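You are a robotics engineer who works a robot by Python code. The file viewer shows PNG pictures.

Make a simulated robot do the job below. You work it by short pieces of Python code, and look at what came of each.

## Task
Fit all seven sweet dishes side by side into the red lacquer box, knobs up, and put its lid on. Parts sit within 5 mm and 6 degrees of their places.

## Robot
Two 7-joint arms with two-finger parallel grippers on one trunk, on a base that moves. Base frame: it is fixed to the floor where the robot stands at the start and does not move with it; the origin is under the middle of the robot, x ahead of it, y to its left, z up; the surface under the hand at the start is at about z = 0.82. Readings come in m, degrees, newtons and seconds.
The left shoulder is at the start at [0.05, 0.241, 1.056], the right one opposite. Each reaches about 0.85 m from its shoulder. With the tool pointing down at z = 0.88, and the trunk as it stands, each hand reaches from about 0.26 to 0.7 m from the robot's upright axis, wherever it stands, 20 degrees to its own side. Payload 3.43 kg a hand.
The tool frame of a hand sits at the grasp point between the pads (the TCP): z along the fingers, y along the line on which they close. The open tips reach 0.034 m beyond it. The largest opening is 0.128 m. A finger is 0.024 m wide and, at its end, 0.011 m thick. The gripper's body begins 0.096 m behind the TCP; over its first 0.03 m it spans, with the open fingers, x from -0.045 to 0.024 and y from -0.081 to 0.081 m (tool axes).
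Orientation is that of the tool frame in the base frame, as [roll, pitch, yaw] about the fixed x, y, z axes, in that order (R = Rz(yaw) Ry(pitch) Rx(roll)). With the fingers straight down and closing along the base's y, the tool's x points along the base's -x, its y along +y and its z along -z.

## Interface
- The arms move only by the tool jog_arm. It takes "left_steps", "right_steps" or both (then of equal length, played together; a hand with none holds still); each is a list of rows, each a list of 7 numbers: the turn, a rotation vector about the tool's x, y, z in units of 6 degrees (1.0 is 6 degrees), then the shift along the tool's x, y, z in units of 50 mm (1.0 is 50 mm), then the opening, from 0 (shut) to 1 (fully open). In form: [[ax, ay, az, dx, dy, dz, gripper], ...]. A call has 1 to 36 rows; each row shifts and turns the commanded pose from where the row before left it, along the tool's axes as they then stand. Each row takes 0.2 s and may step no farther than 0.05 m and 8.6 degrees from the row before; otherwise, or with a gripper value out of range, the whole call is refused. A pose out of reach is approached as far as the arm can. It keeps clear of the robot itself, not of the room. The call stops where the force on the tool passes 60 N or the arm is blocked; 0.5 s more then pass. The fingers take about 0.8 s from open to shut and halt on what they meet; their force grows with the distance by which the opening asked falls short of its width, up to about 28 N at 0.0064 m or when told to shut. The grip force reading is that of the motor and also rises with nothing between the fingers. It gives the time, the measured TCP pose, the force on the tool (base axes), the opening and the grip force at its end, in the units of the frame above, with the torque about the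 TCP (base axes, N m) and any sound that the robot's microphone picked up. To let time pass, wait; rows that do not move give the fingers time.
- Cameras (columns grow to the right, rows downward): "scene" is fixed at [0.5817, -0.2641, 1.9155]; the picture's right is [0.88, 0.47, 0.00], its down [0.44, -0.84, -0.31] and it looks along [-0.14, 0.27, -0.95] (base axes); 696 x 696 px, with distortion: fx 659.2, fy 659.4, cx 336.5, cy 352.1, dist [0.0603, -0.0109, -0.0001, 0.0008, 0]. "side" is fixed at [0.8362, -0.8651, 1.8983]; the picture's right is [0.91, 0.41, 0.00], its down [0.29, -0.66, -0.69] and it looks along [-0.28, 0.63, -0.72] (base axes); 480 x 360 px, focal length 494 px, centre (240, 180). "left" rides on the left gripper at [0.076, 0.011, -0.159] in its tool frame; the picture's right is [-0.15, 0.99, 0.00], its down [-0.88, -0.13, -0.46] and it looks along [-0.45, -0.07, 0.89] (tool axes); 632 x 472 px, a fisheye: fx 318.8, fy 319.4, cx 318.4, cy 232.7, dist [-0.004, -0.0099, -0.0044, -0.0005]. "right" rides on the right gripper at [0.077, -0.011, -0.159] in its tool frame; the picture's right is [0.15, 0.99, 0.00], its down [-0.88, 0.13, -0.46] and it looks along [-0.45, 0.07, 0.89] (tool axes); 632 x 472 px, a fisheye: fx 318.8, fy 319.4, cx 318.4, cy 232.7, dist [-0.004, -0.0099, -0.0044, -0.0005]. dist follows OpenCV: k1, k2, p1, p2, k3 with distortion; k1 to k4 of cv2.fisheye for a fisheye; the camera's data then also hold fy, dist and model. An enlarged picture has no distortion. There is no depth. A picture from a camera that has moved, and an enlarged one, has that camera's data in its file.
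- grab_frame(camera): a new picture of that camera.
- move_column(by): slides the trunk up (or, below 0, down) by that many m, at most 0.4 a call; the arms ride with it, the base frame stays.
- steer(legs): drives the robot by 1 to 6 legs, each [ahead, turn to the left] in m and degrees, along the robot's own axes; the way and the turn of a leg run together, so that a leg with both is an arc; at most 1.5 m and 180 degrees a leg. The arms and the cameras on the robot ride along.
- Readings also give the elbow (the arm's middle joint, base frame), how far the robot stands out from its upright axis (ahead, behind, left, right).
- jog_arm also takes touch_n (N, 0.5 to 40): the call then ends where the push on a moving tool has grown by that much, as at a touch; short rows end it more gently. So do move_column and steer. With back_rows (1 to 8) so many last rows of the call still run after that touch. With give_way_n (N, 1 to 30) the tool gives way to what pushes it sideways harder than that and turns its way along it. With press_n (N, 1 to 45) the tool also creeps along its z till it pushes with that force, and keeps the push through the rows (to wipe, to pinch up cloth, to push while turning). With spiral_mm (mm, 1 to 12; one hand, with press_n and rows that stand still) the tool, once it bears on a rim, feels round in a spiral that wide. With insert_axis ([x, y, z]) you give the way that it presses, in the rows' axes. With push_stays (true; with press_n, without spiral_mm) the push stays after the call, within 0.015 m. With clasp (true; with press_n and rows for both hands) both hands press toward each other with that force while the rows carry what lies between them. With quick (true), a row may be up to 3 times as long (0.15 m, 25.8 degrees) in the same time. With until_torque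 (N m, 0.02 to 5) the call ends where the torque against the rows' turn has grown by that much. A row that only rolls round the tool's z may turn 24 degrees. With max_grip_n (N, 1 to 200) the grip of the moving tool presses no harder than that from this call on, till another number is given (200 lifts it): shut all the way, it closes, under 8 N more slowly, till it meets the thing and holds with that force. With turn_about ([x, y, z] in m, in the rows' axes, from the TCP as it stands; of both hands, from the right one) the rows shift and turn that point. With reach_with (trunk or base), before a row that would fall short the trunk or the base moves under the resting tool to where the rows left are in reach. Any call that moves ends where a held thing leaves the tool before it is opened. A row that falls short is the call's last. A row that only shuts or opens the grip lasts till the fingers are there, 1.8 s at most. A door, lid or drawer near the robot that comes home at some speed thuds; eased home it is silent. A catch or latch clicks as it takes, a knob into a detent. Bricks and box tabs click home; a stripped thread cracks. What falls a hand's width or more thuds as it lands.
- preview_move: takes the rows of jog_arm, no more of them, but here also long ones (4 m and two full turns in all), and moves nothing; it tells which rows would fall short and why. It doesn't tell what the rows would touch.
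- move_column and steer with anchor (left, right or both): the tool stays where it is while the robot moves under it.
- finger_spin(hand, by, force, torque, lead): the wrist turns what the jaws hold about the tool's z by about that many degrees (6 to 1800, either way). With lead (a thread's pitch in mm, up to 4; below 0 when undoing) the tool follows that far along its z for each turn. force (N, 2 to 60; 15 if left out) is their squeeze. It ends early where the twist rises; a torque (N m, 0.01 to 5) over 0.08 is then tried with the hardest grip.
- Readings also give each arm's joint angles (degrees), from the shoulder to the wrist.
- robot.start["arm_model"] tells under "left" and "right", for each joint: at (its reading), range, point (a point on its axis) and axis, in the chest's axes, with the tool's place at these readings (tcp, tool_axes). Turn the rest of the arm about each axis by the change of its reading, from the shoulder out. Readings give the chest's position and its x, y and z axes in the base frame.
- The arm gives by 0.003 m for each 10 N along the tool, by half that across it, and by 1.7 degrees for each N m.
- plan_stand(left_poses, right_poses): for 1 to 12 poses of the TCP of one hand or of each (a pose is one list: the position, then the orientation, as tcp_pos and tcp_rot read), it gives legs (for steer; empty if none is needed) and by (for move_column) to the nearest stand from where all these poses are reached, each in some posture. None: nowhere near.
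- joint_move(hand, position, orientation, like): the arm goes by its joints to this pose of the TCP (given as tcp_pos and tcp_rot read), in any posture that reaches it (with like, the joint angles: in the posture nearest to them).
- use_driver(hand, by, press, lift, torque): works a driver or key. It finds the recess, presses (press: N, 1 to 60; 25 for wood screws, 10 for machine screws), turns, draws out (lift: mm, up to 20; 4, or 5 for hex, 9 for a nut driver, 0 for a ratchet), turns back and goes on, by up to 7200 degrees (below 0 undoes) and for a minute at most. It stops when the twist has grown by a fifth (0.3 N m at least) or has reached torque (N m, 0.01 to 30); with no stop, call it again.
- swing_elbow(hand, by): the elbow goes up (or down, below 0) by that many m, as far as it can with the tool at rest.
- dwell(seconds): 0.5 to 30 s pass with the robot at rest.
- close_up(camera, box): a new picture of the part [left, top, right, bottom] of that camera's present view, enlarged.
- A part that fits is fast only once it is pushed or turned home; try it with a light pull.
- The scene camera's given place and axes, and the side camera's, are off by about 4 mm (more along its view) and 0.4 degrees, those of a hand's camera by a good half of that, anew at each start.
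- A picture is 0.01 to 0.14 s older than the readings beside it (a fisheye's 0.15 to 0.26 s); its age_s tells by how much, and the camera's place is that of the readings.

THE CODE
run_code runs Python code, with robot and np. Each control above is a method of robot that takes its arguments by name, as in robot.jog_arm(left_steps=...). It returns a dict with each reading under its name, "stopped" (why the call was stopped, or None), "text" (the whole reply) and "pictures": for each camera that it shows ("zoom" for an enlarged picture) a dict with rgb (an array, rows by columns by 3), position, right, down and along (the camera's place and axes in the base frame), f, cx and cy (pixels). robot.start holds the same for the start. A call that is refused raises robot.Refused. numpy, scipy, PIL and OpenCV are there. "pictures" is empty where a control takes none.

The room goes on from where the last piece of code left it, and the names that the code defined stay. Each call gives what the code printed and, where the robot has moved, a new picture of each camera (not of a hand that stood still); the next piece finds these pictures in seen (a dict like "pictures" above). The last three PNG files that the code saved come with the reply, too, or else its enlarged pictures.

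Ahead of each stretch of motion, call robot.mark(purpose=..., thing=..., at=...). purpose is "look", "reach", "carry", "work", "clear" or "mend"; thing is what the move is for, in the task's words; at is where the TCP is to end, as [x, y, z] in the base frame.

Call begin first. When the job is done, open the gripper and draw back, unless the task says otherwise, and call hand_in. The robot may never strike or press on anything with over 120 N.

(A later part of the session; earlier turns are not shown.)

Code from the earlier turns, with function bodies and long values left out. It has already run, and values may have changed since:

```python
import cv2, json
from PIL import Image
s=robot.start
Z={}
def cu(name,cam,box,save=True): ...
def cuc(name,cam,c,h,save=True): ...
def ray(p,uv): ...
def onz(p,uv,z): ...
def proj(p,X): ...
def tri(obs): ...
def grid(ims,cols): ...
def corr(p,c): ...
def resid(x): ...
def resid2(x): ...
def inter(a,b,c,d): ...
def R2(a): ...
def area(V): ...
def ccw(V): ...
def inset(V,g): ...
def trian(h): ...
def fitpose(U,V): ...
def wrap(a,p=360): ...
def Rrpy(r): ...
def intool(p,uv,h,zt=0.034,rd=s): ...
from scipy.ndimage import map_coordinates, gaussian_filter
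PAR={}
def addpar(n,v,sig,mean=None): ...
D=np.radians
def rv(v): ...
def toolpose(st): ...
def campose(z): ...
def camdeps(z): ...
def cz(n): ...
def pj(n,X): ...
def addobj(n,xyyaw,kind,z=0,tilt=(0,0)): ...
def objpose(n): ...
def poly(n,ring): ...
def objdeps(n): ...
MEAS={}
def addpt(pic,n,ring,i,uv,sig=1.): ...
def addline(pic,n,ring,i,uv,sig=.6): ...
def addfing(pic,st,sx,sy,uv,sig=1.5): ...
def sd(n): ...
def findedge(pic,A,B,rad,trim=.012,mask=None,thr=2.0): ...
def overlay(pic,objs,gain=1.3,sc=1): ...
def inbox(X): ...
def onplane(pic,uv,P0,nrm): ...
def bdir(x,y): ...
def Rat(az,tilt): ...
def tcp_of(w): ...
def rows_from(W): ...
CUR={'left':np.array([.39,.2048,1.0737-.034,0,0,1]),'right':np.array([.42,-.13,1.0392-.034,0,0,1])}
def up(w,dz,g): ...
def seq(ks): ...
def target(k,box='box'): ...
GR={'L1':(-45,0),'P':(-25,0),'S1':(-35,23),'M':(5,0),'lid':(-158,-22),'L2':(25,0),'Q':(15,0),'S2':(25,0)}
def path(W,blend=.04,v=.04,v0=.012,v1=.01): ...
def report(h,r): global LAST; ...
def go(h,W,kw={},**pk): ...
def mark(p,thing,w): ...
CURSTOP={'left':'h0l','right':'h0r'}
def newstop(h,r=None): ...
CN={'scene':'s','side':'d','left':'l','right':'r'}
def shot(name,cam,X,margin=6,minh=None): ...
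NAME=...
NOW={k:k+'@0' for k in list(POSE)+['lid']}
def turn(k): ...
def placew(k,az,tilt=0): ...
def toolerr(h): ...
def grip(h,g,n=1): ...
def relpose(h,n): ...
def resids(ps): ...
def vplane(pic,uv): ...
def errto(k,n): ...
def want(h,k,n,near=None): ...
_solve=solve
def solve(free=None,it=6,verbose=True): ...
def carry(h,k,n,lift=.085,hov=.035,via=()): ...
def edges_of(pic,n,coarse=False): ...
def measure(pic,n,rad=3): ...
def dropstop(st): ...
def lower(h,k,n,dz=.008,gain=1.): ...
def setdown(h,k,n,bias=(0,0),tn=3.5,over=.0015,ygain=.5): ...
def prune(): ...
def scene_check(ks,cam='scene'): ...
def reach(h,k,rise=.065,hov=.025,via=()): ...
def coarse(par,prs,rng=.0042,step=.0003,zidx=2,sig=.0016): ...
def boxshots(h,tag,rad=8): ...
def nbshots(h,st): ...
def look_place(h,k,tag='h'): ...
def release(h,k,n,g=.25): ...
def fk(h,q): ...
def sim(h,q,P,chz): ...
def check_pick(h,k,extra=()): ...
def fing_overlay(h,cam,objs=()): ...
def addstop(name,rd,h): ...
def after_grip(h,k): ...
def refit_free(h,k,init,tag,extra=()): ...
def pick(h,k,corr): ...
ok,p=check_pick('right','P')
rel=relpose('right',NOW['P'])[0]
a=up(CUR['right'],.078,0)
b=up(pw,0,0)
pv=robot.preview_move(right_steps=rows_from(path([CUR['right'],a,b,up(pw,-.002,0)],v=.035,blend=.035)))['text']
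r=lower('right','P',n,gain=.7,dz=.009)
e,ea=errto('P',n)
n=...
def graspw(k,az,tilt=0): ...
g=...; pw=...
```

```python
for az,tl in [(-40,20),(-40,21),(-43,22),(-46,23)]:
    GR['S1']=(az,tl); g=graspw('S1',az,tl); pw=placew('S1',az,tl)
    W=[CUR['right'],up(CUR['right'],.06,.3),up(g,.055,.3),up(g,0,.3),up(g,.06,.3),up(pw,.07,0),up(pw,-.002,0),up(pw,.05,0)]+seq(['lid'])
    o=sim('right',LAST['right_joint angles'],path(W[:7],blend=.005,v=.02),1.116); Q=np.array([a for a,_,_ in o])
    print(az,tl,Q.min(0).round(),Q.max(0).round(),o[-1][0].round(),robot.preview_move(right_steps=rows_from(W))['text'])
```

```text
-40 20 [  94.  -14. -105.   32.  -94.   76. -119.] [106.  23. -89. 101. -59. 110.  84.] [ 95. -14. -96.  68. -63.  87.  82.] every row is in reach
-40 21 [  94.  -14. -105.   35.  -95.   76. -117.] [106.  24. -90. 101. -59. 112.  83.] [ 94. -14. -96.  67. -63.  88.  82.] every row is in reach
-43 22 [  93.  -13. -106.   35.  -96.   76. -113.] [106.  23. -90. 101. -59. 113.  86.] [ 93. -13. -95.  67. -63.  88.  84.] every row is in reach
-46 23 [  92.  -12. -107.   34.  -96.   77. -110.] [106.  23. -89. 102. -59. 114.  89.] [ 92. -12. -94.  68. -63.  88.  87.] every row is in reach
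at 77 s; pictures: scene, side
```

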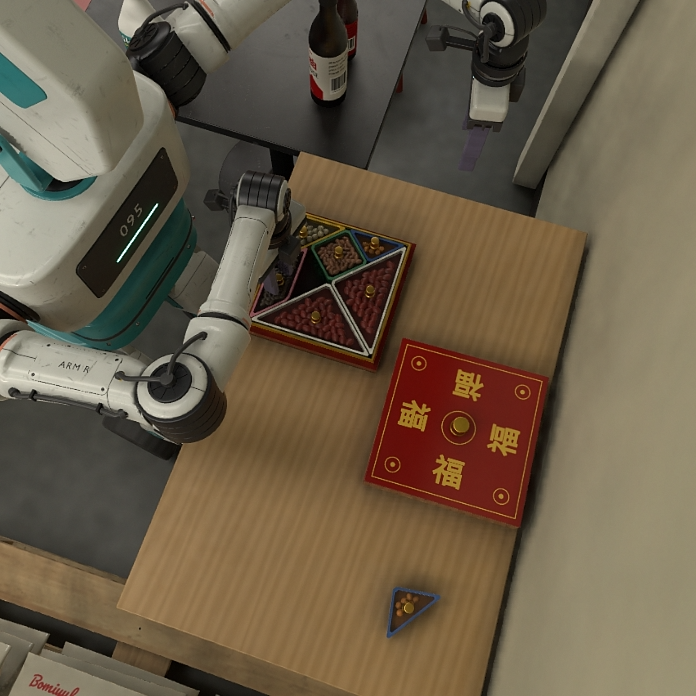

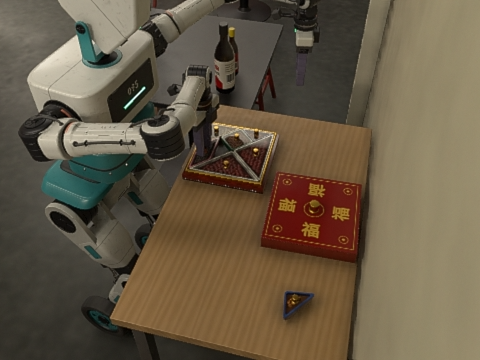

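```python
GR['S1']=(-40,21)
r=reach('right','S1',rise=.055)
ok,p=check_pick('right','S1')
Image.fromarray(overlay(p,[NOW['S1']],sc=1.6)).save('e.png')
```

```text
t 81.0 stop None err mm [ 0.7 -2.5  4. ] deg [ 0.42 -0.23 -0.22] F [-0.9, -0.5, -0.6] T [0.02, 0.0, -0.06] w 0.041 0.0
   q [95.8, 13.2, -103.1, 35.4, -95.7, 77.8, -116.1] elbow [0.3559, -0.2933, 1.1379] chest [0.0002, 0.0004, 1.1159] {"right joints allow a turn about the tool's z of": [290.0, -50.0]}
check S1 True sides 3 [[0.9, 0.2, 0.1, 0.7], [], []] tip err [-0.91 -1.91  3.69] [ 0.34 -0.17 -0.1 ] noise [-1.64  0.46 -0.29 -1.47  0.97  2.17] sd [0.26 0.21 0.45]
at 81 s; pictures: scene, right, side, e.png
```

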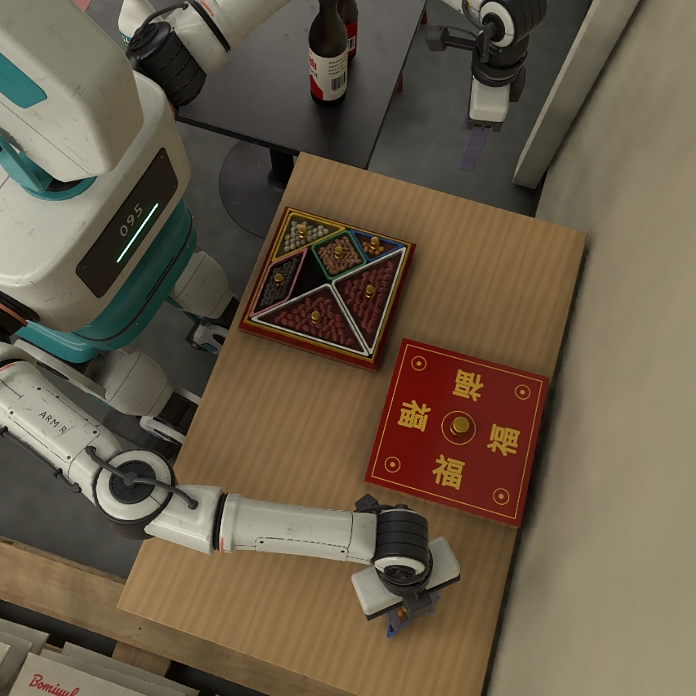

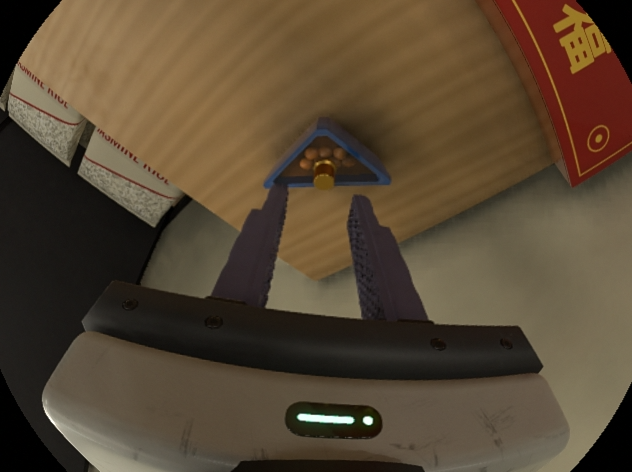

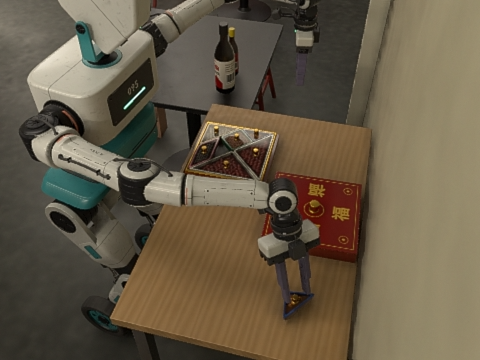

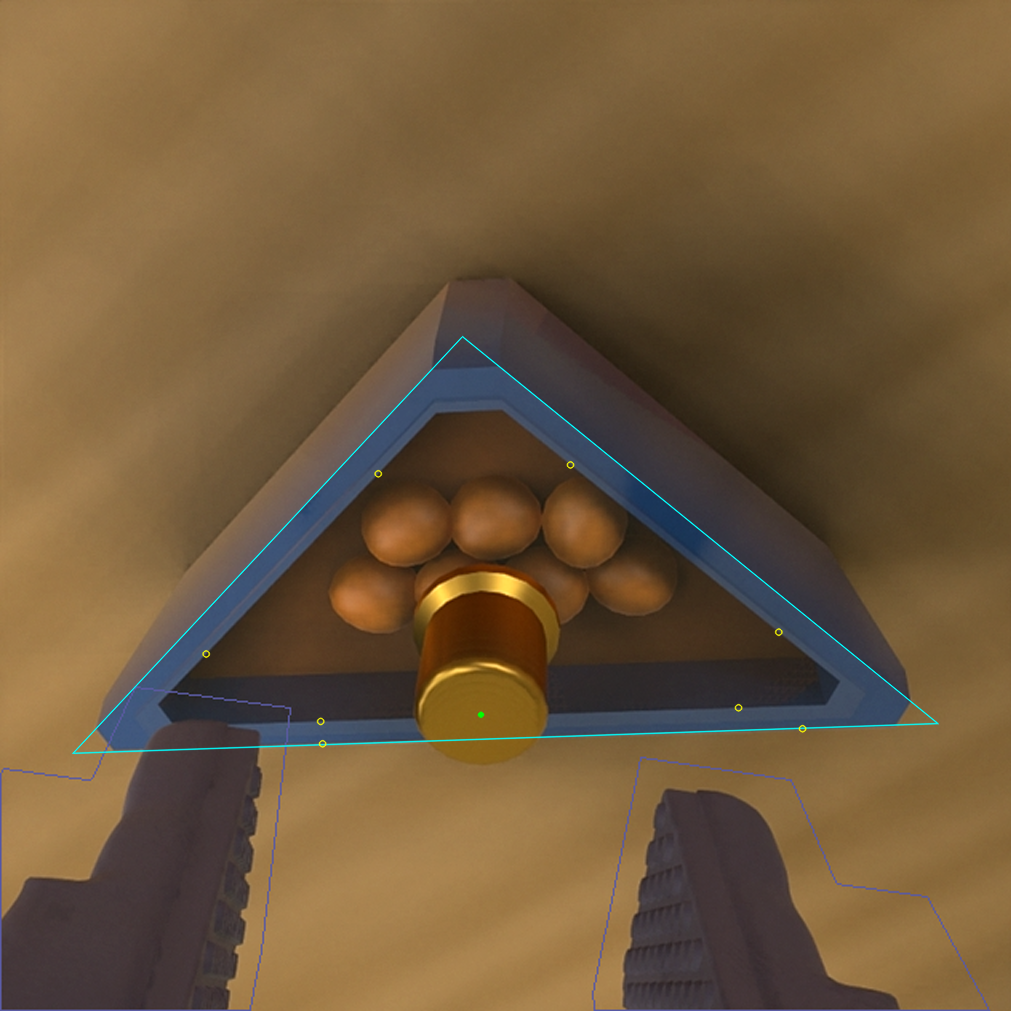

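```python
g=graspw('S1',*GR['S1']); mark('reach',NAME['S1'],g); g0=g.copy(); g[:3]-=[-.0007,-.0015,.0026]
r=go('right',[up(g,0,.32)],v0=.008,v1=.004)
ok,p=check_pick('right','S1'); d=CUR['right'][:3]+toolerr('right')[0]-g0[:3]; print('vs wanted',d*1000,relpose('right',NOW['S1'])[0])
Image.fromarray(overlay(p,[NOW['S1']],sc=1.6)).save('e.png')
assert ok and abs(d[2])<.0016 and np.abs(d[:2]).max()<.002
r=grip('right',0); n,ps=after_grip('right','S1')
Image.fromarray(grid([overlay(ps[0],[n]),fing_overlay('right','side')],2)).save('e.png')
```

```text
t 82.1 stop None err mm [-0.1 -2.8  4.6] deg [ 0.42 -0.23 -0.22] F [0.4, -0.1, 0.7] T [-0.04, -0.01, 0.04] w 0.041 0.1
   q [93.2, 12.8, -103.6, 35.1, -96.4, 75.3, -115.1] elbow [0.3566, -0.2949, 1.1302] chest [0.0002, 0.0004, 1.1159] {"right joints allow a turn about the tool's z of": [280.0, -50.0]}
check S1 True sides 3 [[0.2, 0.2, 0.2, 0.0, 0.2], [], [], [], [], [], []] tip err [-0.42 -1.17  3.84] [ 0.43 -0.23 -0.23] noise [-0.37  1.47 -0.75  0.07 -0.06 -0.15] sd [0.24 0.17 0.38]
vs wanted [0.277  0.3271 1.2383] [ 0.0077 -0.0005  0.0402]
t 82.9 stop None err mm [-0.2 -2.8  4.7] deg [ 0.49 -0.29 -0.19] F [-0.5, 0.1, 0.3] T [0.03, -0.01, 0.03] w 0.0135 28.0
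   q [93.2, 12.9, -103.6, 35.2, -96.4, 75.3, -115.0] elbow [0.3566, -0.2949, 1.1302] chest [0.0002, 0.0004, 1.1159] {'left_mean force': [0.06, -0.09, 0.01], 'right_mean force': [-0.21, 0.14, 0.2], "right joints allow a turn about the tool's z of": [280.0, -50.0]}
grip [ 0.7126 -0.2591  0.8487] yaw chg 0.03 tilt [ 0.04 -0.05] rel [ 7.4 -0.1 39. ] [[0.1, 0.2, 0.1, 0.1]]
at 83 s; pictures: scene, right, side, e.png
```

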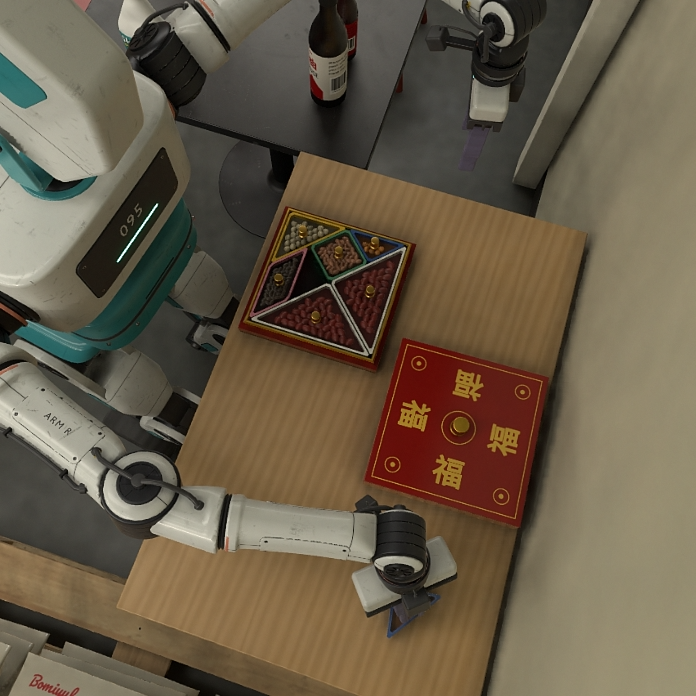

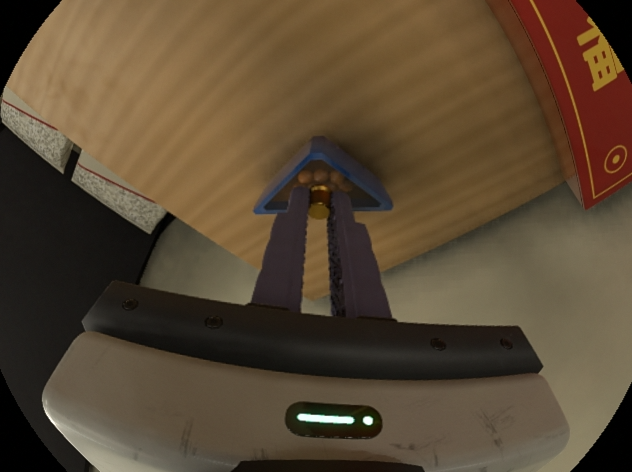

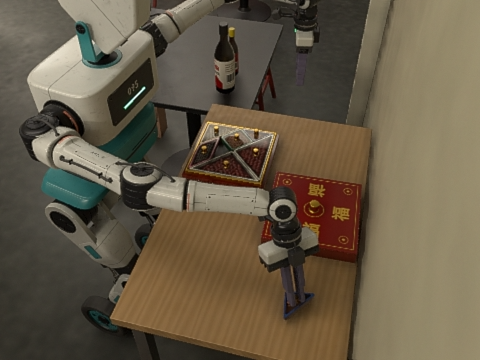

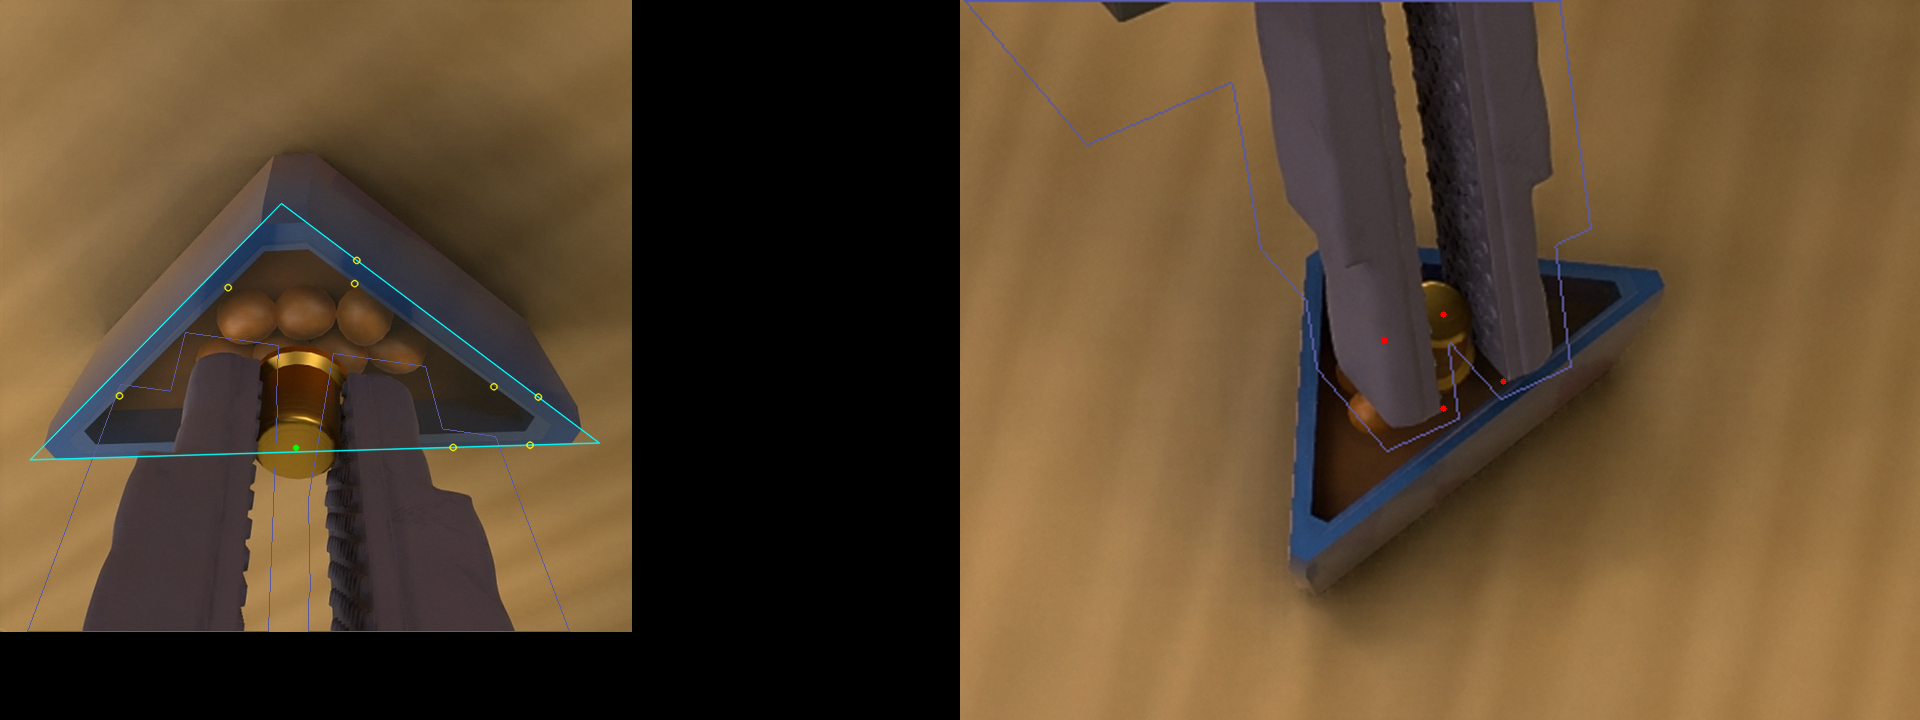

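```python
pw=want('right','S1',n,near=turn('S1')); a=up(CUR['right'],.076,0); b=up(pw,0,0); b[2]=a[2]
P=path([CUR['right'],a,b,up(pw,-.002,0)],v=.035,blend=.035)
pv=robot.preview_move(right_steps=rows_from(P))['text']; print(len(P),pw,pv)
assert pv.startswith('every')
r=carry('right','S1',n,lift=.076,hov=.034)
n=look_place('right','S1')
```

```text
28 [   0.3208    0.1478    0.862  -182.8786   21.    ] every row is in reach
t 88.5 stop None err mm [ 0.9 -1.1  3.8] deg [-0.02 -0.4  -0.32] F [0.4, 0.2, -1.0] T [0.0, -0.02, 0.02] w 0.0135 28.0
   q [100.8, -13.7, -96.5, 66.7, -56.3, 88.9, 81.5] elbow [0.3416, -0.1503, 1.169] chest [0.0003, 0.0004, 1.116] {"right joints allow a turn about the tool's z of": [90.0, -260.0]}
slip [ 0.27 -0.01 -0.36] [-0.02  0.01 -0.03]
err to place (box axes) mm [ 1.01 -0.42] z 38.82 yaw -0.11 tilt [ 0.45 -0.29] sd [0.06 0.06 0.04] noise [-0.4  0.8  0.8 -0.3  0.7 -0.2] tiperr [ 0.7 -0.3  4.6]
[[0.2, 0.2, 0.1, 0.2]] [[0.0, 0.5], [0.2, 0.3, 0.5], [0.2], [0.3], [0.3, 0.4]] [[0.4, 0.3, 0.2, 0.1, 0.4], [0.4, 0.1, 0.0], [0.6, 5.0, 0.4, 0.2, 0.5], [0.1, 0.3, 0.2, 0.3], [0.2, 0.3, 0.1, 0.1, 0.4, 0.2], [0.4, 0.7, 0.1]]
at 89 s; pictures: scene, right, side, e.png
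```

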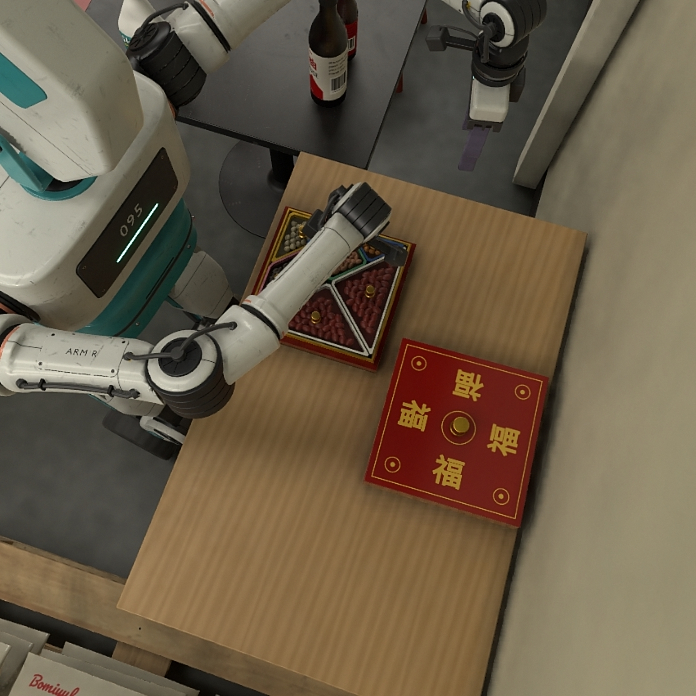

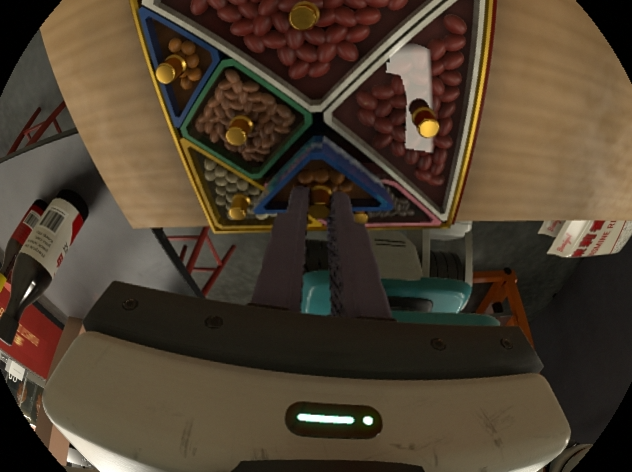

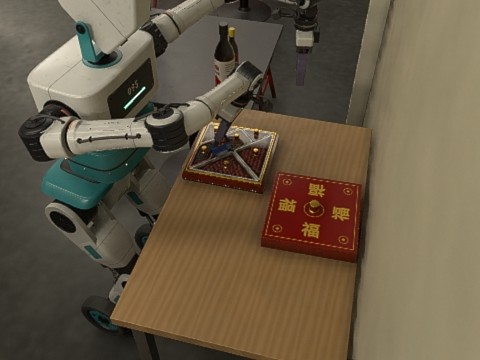

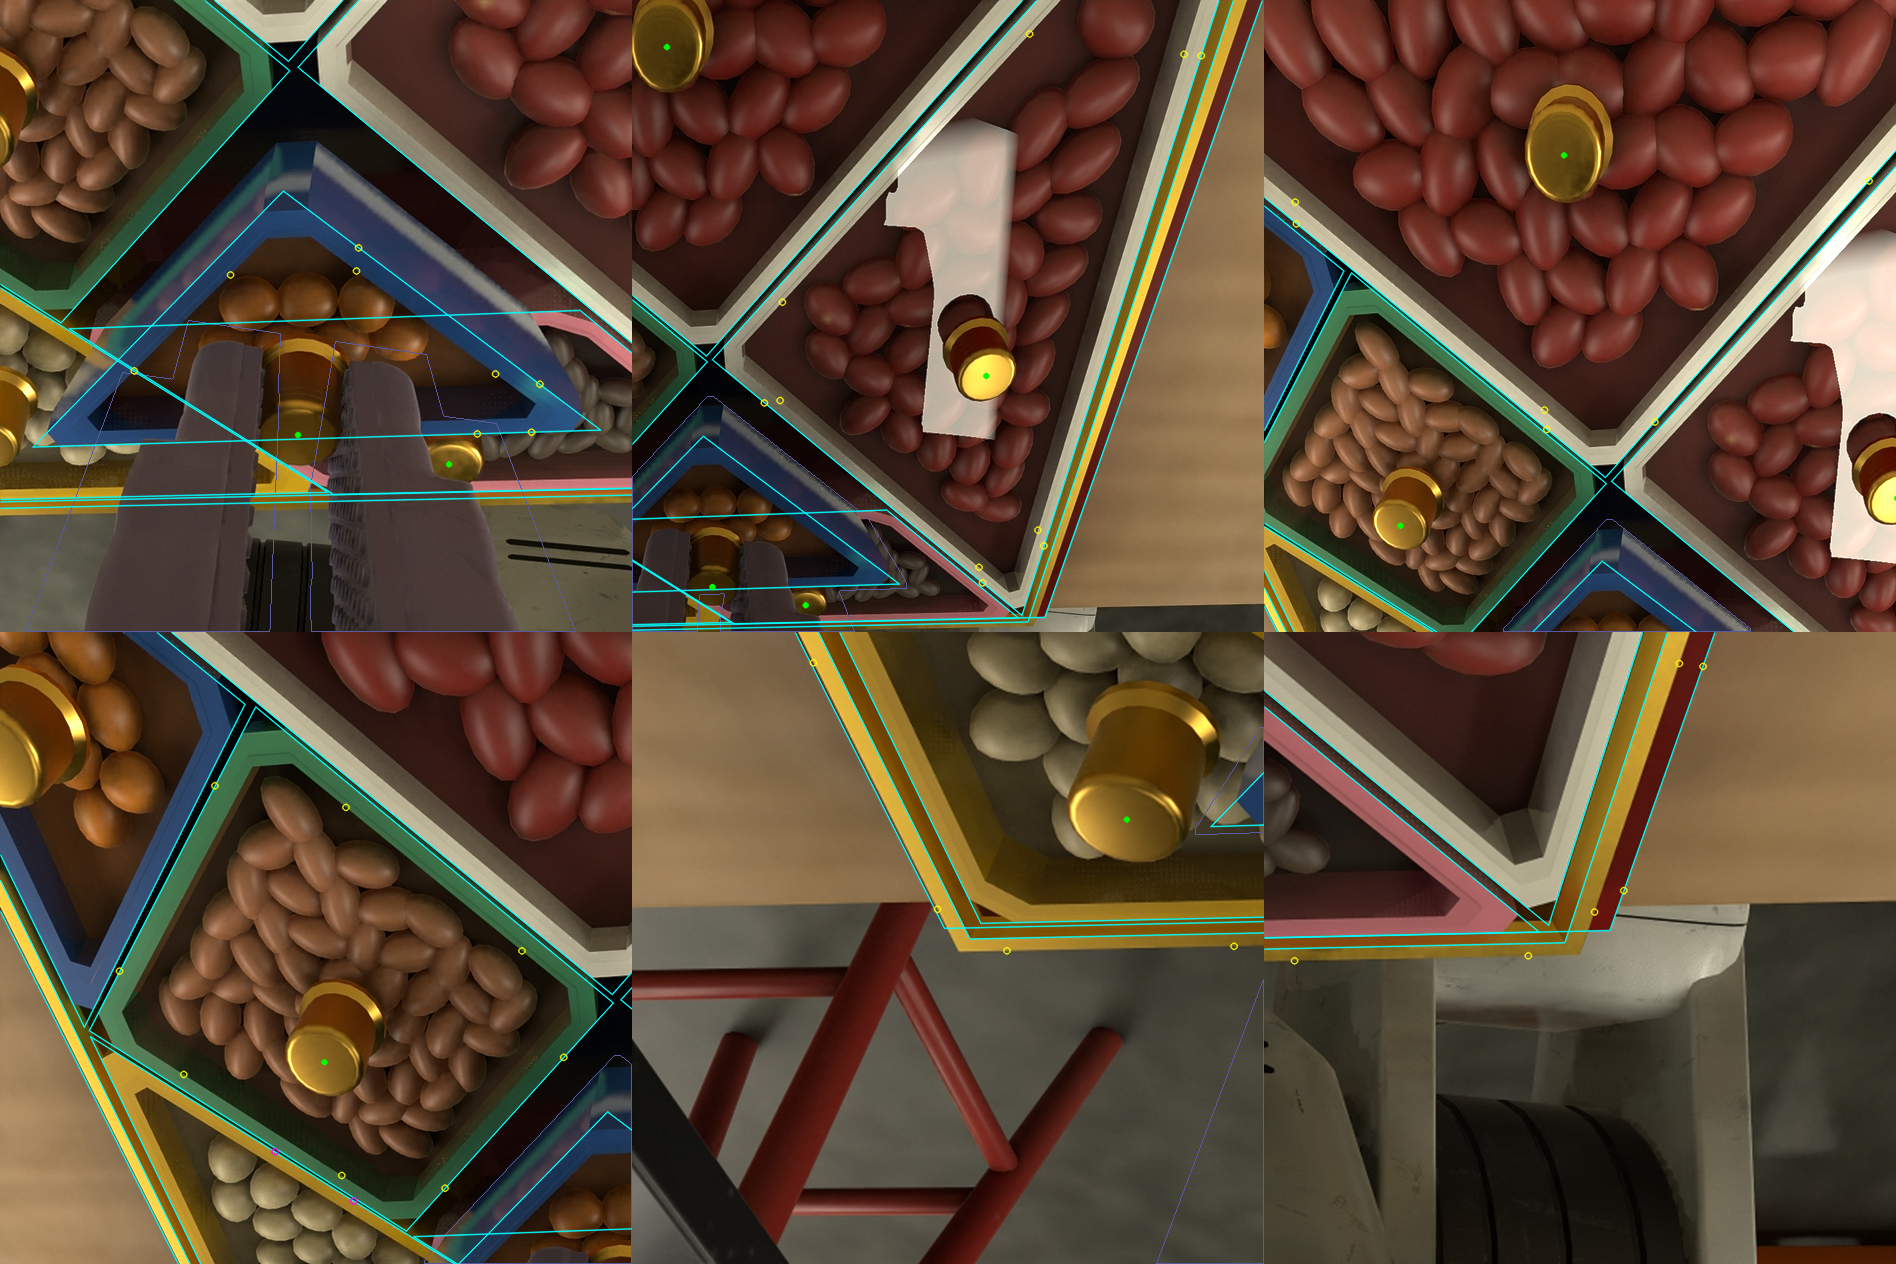

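```python
r=lower('right','S1',n,gain=.7,dz=.010)
n=look_place('right','S1')
e,ea=errto('S1',n)
if np.linalg.norm(e[:2])<.002 and abs(ea)<.8: n=setdown('right','S1',n,bias=(-.0001,0),tn=3.)
```

```text
t 89.8 stop None err mm [ 1.1 -0.8  3. ] deg [-0.02 -0.4  -0.33] F [0.0, 0.1, -1.9] T [0.01, -0.01, -0.01] w 0.0135 28.2
   q [98.0, -14.0, -98.7, 67.0, -58.1, 86.3, 81.0] elbow [0.345, -0.1485, 1.1535] chest [0.0002, 0.0005, 1.116] {"right joints allow a turn about the tool's z of": [90.0, -250.0]}
slip [ 0.13 -0.14 -0.55] [ 0.15 -0.12 -0.07]
err to place (box axes) mm [ 1.59 -0.39] z 10.29 yaw 0.01 tilt [ 0.7  -0.22] sd [0.04 0.04 0.03] noise [ 0.3  0.2  1.4  1.1  0.1 -0. ] tiperr [ 1.6 -0.5  4.4]
[[0.2, 1.1, 0.2, 0.4]] [[0.3, 0.5], [0.1, 0.1, 0.4], [0.0], [0.8], [0.3, 0.4]] [[0.3, 0.5, 0.4, 0.1, 0.6], [0.4, 0.2, 0.2, 0.2], [0.1, 0.5, 5.1, 0.7, 0.2, 0.5, 0.6], [0.2, 0.4, 0.2, 0.4], [0.2, 0.5, 0.3, 0.1, 0.7, 0.2], [0.2, 0.5, 0.6, 0.2]]
t 91.3 stop stopped in row 5 (right hand): the force on the tool changed by as much as was asked; the commanded pose now lies on the row's line, as far along as the tool got err mm [1.8 1.4 8. ] deg [-0.02 -0.4  -0.33] F [-0.9, 0.9, -1.1] T [-0.04, 0.01, 0.01] w 0.0135 28.0
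   q [97.3, -14.0, -99.2, 67.3, -58.6, 85.5, 81.0] elbow [0.345, -0.1484, 1.1512] chest [0.0002, 0.0004, 1.1159] {"right joints allow a turn about the tool's z of": [90.0, -250.0], 'stopped in row 5 (right hand)': "the force on the tool changed by as much as was asked; the commanded pose now lies on the row's line, as far along as the tool got"}
slip [ 0.07  0.05 -0.65] [ 0.16 -0.16  0.02]
err to place (box axes) mm [0.59 0.47] z 1.21 yaw -0.07 tilt [ 0.82 -0.11] sd [0.04 0.04 0.03] noise [-0.1 -1.3 -1.4  0.5 -0.6 -0.1] tiperr [ 1.9  0.2 -1.5]
[[0.3, 1.2, 0.2, 0.3]] [[0.0, 0.7], [0.5, 0.4], [0.1], [0.9], [0.5]] [[0.2, 0.6, 0.2, 0.2, 0.7], [0.3, 0.3, 0.1, 0.4], [0.0, 0.5, 5.1, 0.1, 0.2, 0.2], [0.0, 0.3, 0.4, 0.0, 0.3], [0.4, 0.1, 0.1, 0.1, 0.2, 0.2], [0.6, 0.5, 0.9, 0.2]]
at 91 s; pictures: scene, right, side, e.png
```

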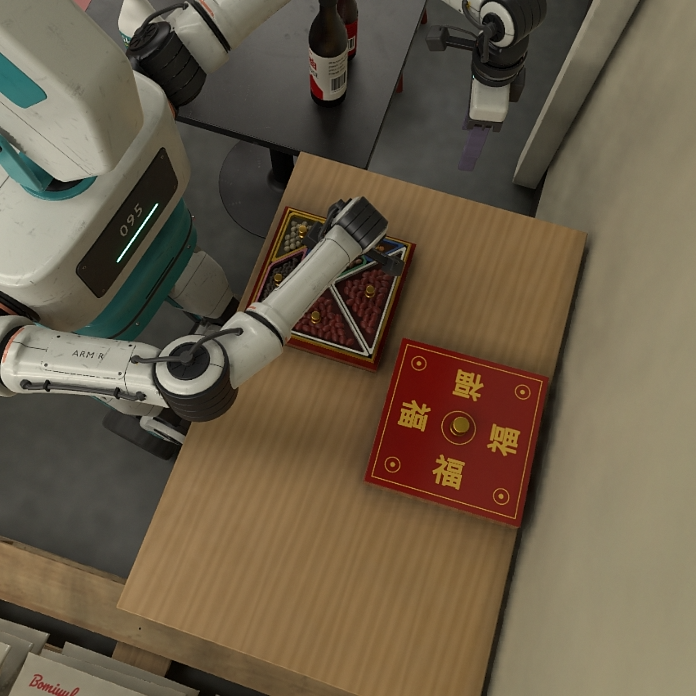

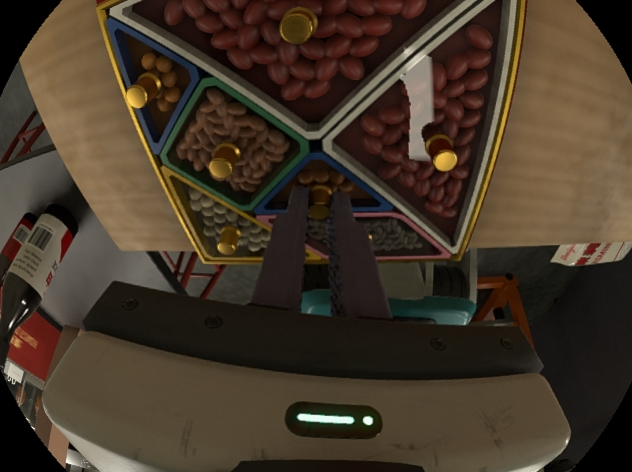

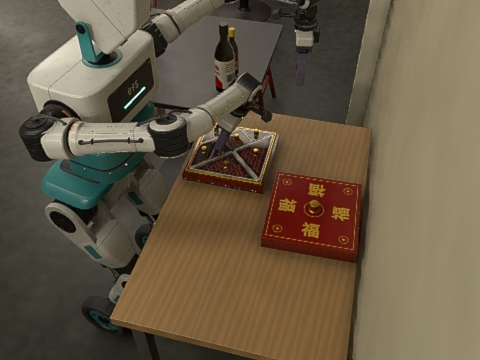

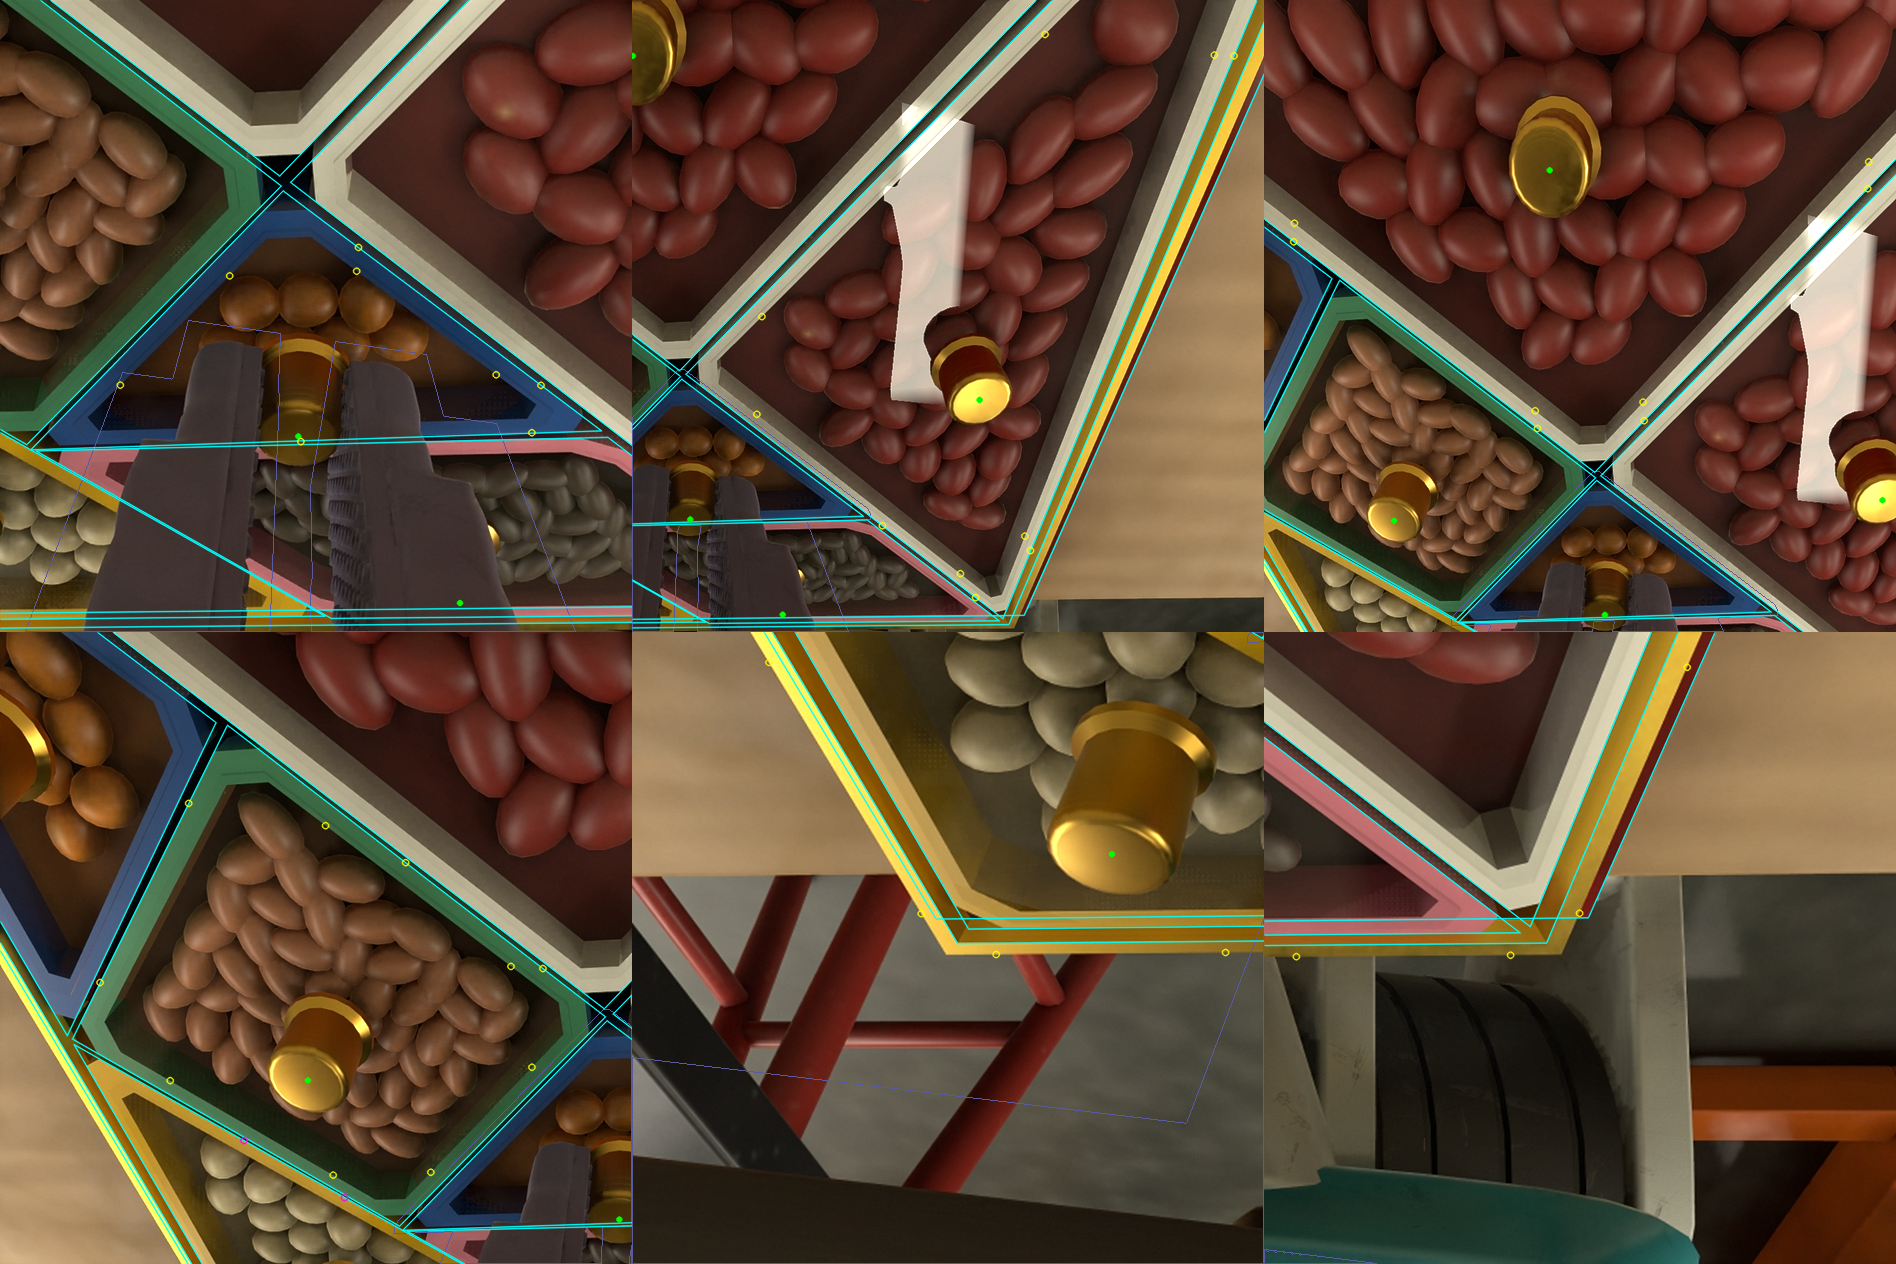

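```python
release('right','S1',n); prune()
def dotmeas(pic,n,i,rad=None):
    z=Z[pic]; X=poly(n,'dot')[i]; u=pj(pic,X)[0]; H_,W_=z['rgb'].shape[:2]
    pr=np.linalg.norm(pj(pic,[X+[.001,0,0],X+[0,.001,0]])-u,axis=1); R=int(pr.max()*11)
    if not(R<u[0]<W_-R and R<u[1]<H_-R): return None
    x0,y0=int(u[0])-R,int(u[1])-R; G=gaussian_filter(z['rgb'][y0:y0+2*R,x0:x0+2*R,1].astype(float),.8)
    lo,hi=np.percentile(G,30),np.percentile(G,98.5); m=(G>(lo+hi)/2).astype(np.uint8)
    k,lab,stt,cen=cv2.connectedComponentsWithStats(m); best=None
    for j in range(1,k):
        a=stt[j,4]/(pr[0]*pr[1]); fill=stt[j,4]/(stt[j,2]*stt[j,3])
        if 25<a<70 and fill>.65 and stt[j,0]>0 and stt[j,1]>0 and stt[j,0]+stt[j,2]<2*R and stt[j,1]+stt[j,3]<2*R: best=cen[j]+[x0,y0]
    if best is not None: addpt(pic,n,'dot',i,best,max(.5,pr.max()*.1))
    return best
def lidshots(n,cams,tag):
    ps=[]
    for cam in cams:
        z0=dict(s['pictures'][cam]); z0.update(cam=CN[cam],stop=CURSTOP.get(cam))
        for i,X in enumerate(poly(n,'dot')):
            Z['_']=z0; u=proj(cz('_'),X)[0]
            if cam in CURSTOP and not(15<u[1]<295 and np.hypot(u[0]-318,u[1]-233)<275): continue
            p=shot('%s%s%d'%(tag,cam,i),cam,X,minh=25 if cam in CURSTOP else None)
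            if dotmeas(p,n,i) is not None: ps.append(p)
    return ps
stl=CURSTOP['left']
prs=[(shot('lb%d'%i,'left',X,minh=26),'box') for i,X in enumerate([poly('box','gi')[1],poly('box','gi')[:2].mean(0),poly('box','gi')[1:3].mean(0)])]+[(shot('l'+o,'left',poly(NOW[o],'k'),minh=40),NOW[o]) for o in ('S2','L2')]
coarse(stl,prs)
for rad in (4,3):
    for q,o in prs: measure(q,o,rad)
    _solve([stl],it=4,verbose=False)
print(resids([q for q,_ in prs]),PAR[stl]*1000)
for kk in [kk for kk in MEAS if kk[1]=='lid@0' and kk[2]=='dot' and kk[0] in('lid_s','lid_d')]: del MEAS[kk]
ps=lidshots('lid@0',['scene','side','left'],'ld0'); addpt('lidk_d','lid@0','k',0,((1449-960)/2-.25,308/2-.25),1.); Z['lidk_d'].update(cam='d',stop=None)
solve(it=3); print(ps,resids(ps),PAR['lid@0'],PAR['ldim'],PAR['shape'],PAR['bdim'])
q=shot('lidall','scene',poly('lid@0','o')); q2=shot('lidall2','side',poly('lid@0','o'))
Image.fromarray(grid([overlay(q,['lid@0']),overlay(q2,['lid@0'],sc=2)],2)).save('e.png')
for az,tl in [(-158,-18),(-158,-20),(-165,-20),(-150,-20)]:
    GR['lid']=(az,tl); g=graspw('lid',az,tl); pw=placew('lid',az,tl)
    W=[CUR['right'],up(CUR['right'],.06,.3),up(g,.055,.3),up(g,0,.3),up(g,.075,.3),up(pw,.055,0),up(pw,-.005,0)]
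    o=sim('right',LAST['right_joint angles'],path(W,blend=.005,v=.02),1.116); Q=np.array([a for a,_,_ in o])
    print(az,tl,Q.min(0).round(),Q.max(0).round(),o[-1][0].round(),robot.preview_move(right_steps=rows_from(W))['text'])
```

```text
t 92.0 stop None err mm [1.8 1.4 5.9] deg [-0.02 -0.4  -0.33] F [-0.6, 0.2, 0.0] T [0.04, 0.03, 0.03] w 0.0317 0.1
   q [97.3, -14.0, -99.2, 67.3, -58.6, 85.5, 81.0] elbow [0.345, -0.1484, 1.1512] chest [0.0002, 0.0004, 1.116] {'left_mean force': [0.06, -0.01, -0.13], 'right_mean force': [0.33, -0.14, -0.25], "right joints allow a turn about the tool's z of": [90.0, -250.0]}
released S1 [0.18 0.55] 0.0 [[0.1, 0.2, 0.4, 0.4, 0.6]] [[0.2, 0.4], [0.5, 0.2], [0.1], [1.2], [0.6], [0.4, 0.5, 0.3, 0.2, 0.7], [0.5, 0.3, 0.2, 0.5], [0.0, 0.4, 5.1, 0.2, 0.1, 0.2, 0.3], [0.1, 0.3, 0.2, 0.0, 0.4], [0.4, 0.7, 2.3, 0.2, 0.6, 0.1], [0.2, 0.2, 0.7, 0.9, 0.8, 0.1, 0.1, 0.5]]
[[0.1, 0.2, 0.2, 0.4], [0.4, 0.3, 0.2], [0.4], [0.3, 0.1, 0.3, 0.2, 0.3], [0.4, 0.1, 0.2, 0.3]] [-0.0141  0.1272 -0.8341 -1.1722 -1.6677  3.0841]
n 1936 med 0.15 >3: 12
['ld0scene0', 'ld0scene1', 'ld0scene2', 'ld0scene3', 'ld0side0', 'ld0side1', 'ld0side2', 'ld0side3', 'ld0left1', 'ld0left2'] [[0.1], [0.6], [0.4], [0.4], [0.1], [0.1], [0.2], [0.2], [0.1], [0.1]] [0.6675 0.0221 0.2003] [0.0871 0.8607 0.0236 0.124 ] [0.2201 0.0007 0.0036 0.8467 0.0172 0.008 ] [0.1245 0.8407 0.1146 0.112  0.8548]
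-158 -18 [  96.  -14. -104.   33.  -86.   69.   18.] [118.   1. -95.  96. -56.  93.  88.] [ 114.  -12. -104.   96.  -86.   69.   88.] every row is in reach
-158 -20 [  96.  -14. -104.   40.  -89.   67.   22.] [119.   2. -95.  98. -56.  92.  90.] [ 114.  -12. -104.   98.  -89.   68.   90.] every row is in reach
-165 -20 [  97.  -14. -106.   39.  -87.   67.   30.] [120.   0. -95.  96. -56.  92.  97.] [ 115.  -14. -104.   96.  -87.   70.   97.] every row is in reach
-150 -20 [  95.  -14. -103.   40.  -90.   67.   12.] [117.   4. -95. 100. -56.  93.  83.] [ 113.  -10. -103.  100.  -90.   67.   83.] every row is in reach
at 92 s; pictures: scene, right, side, e.png
```

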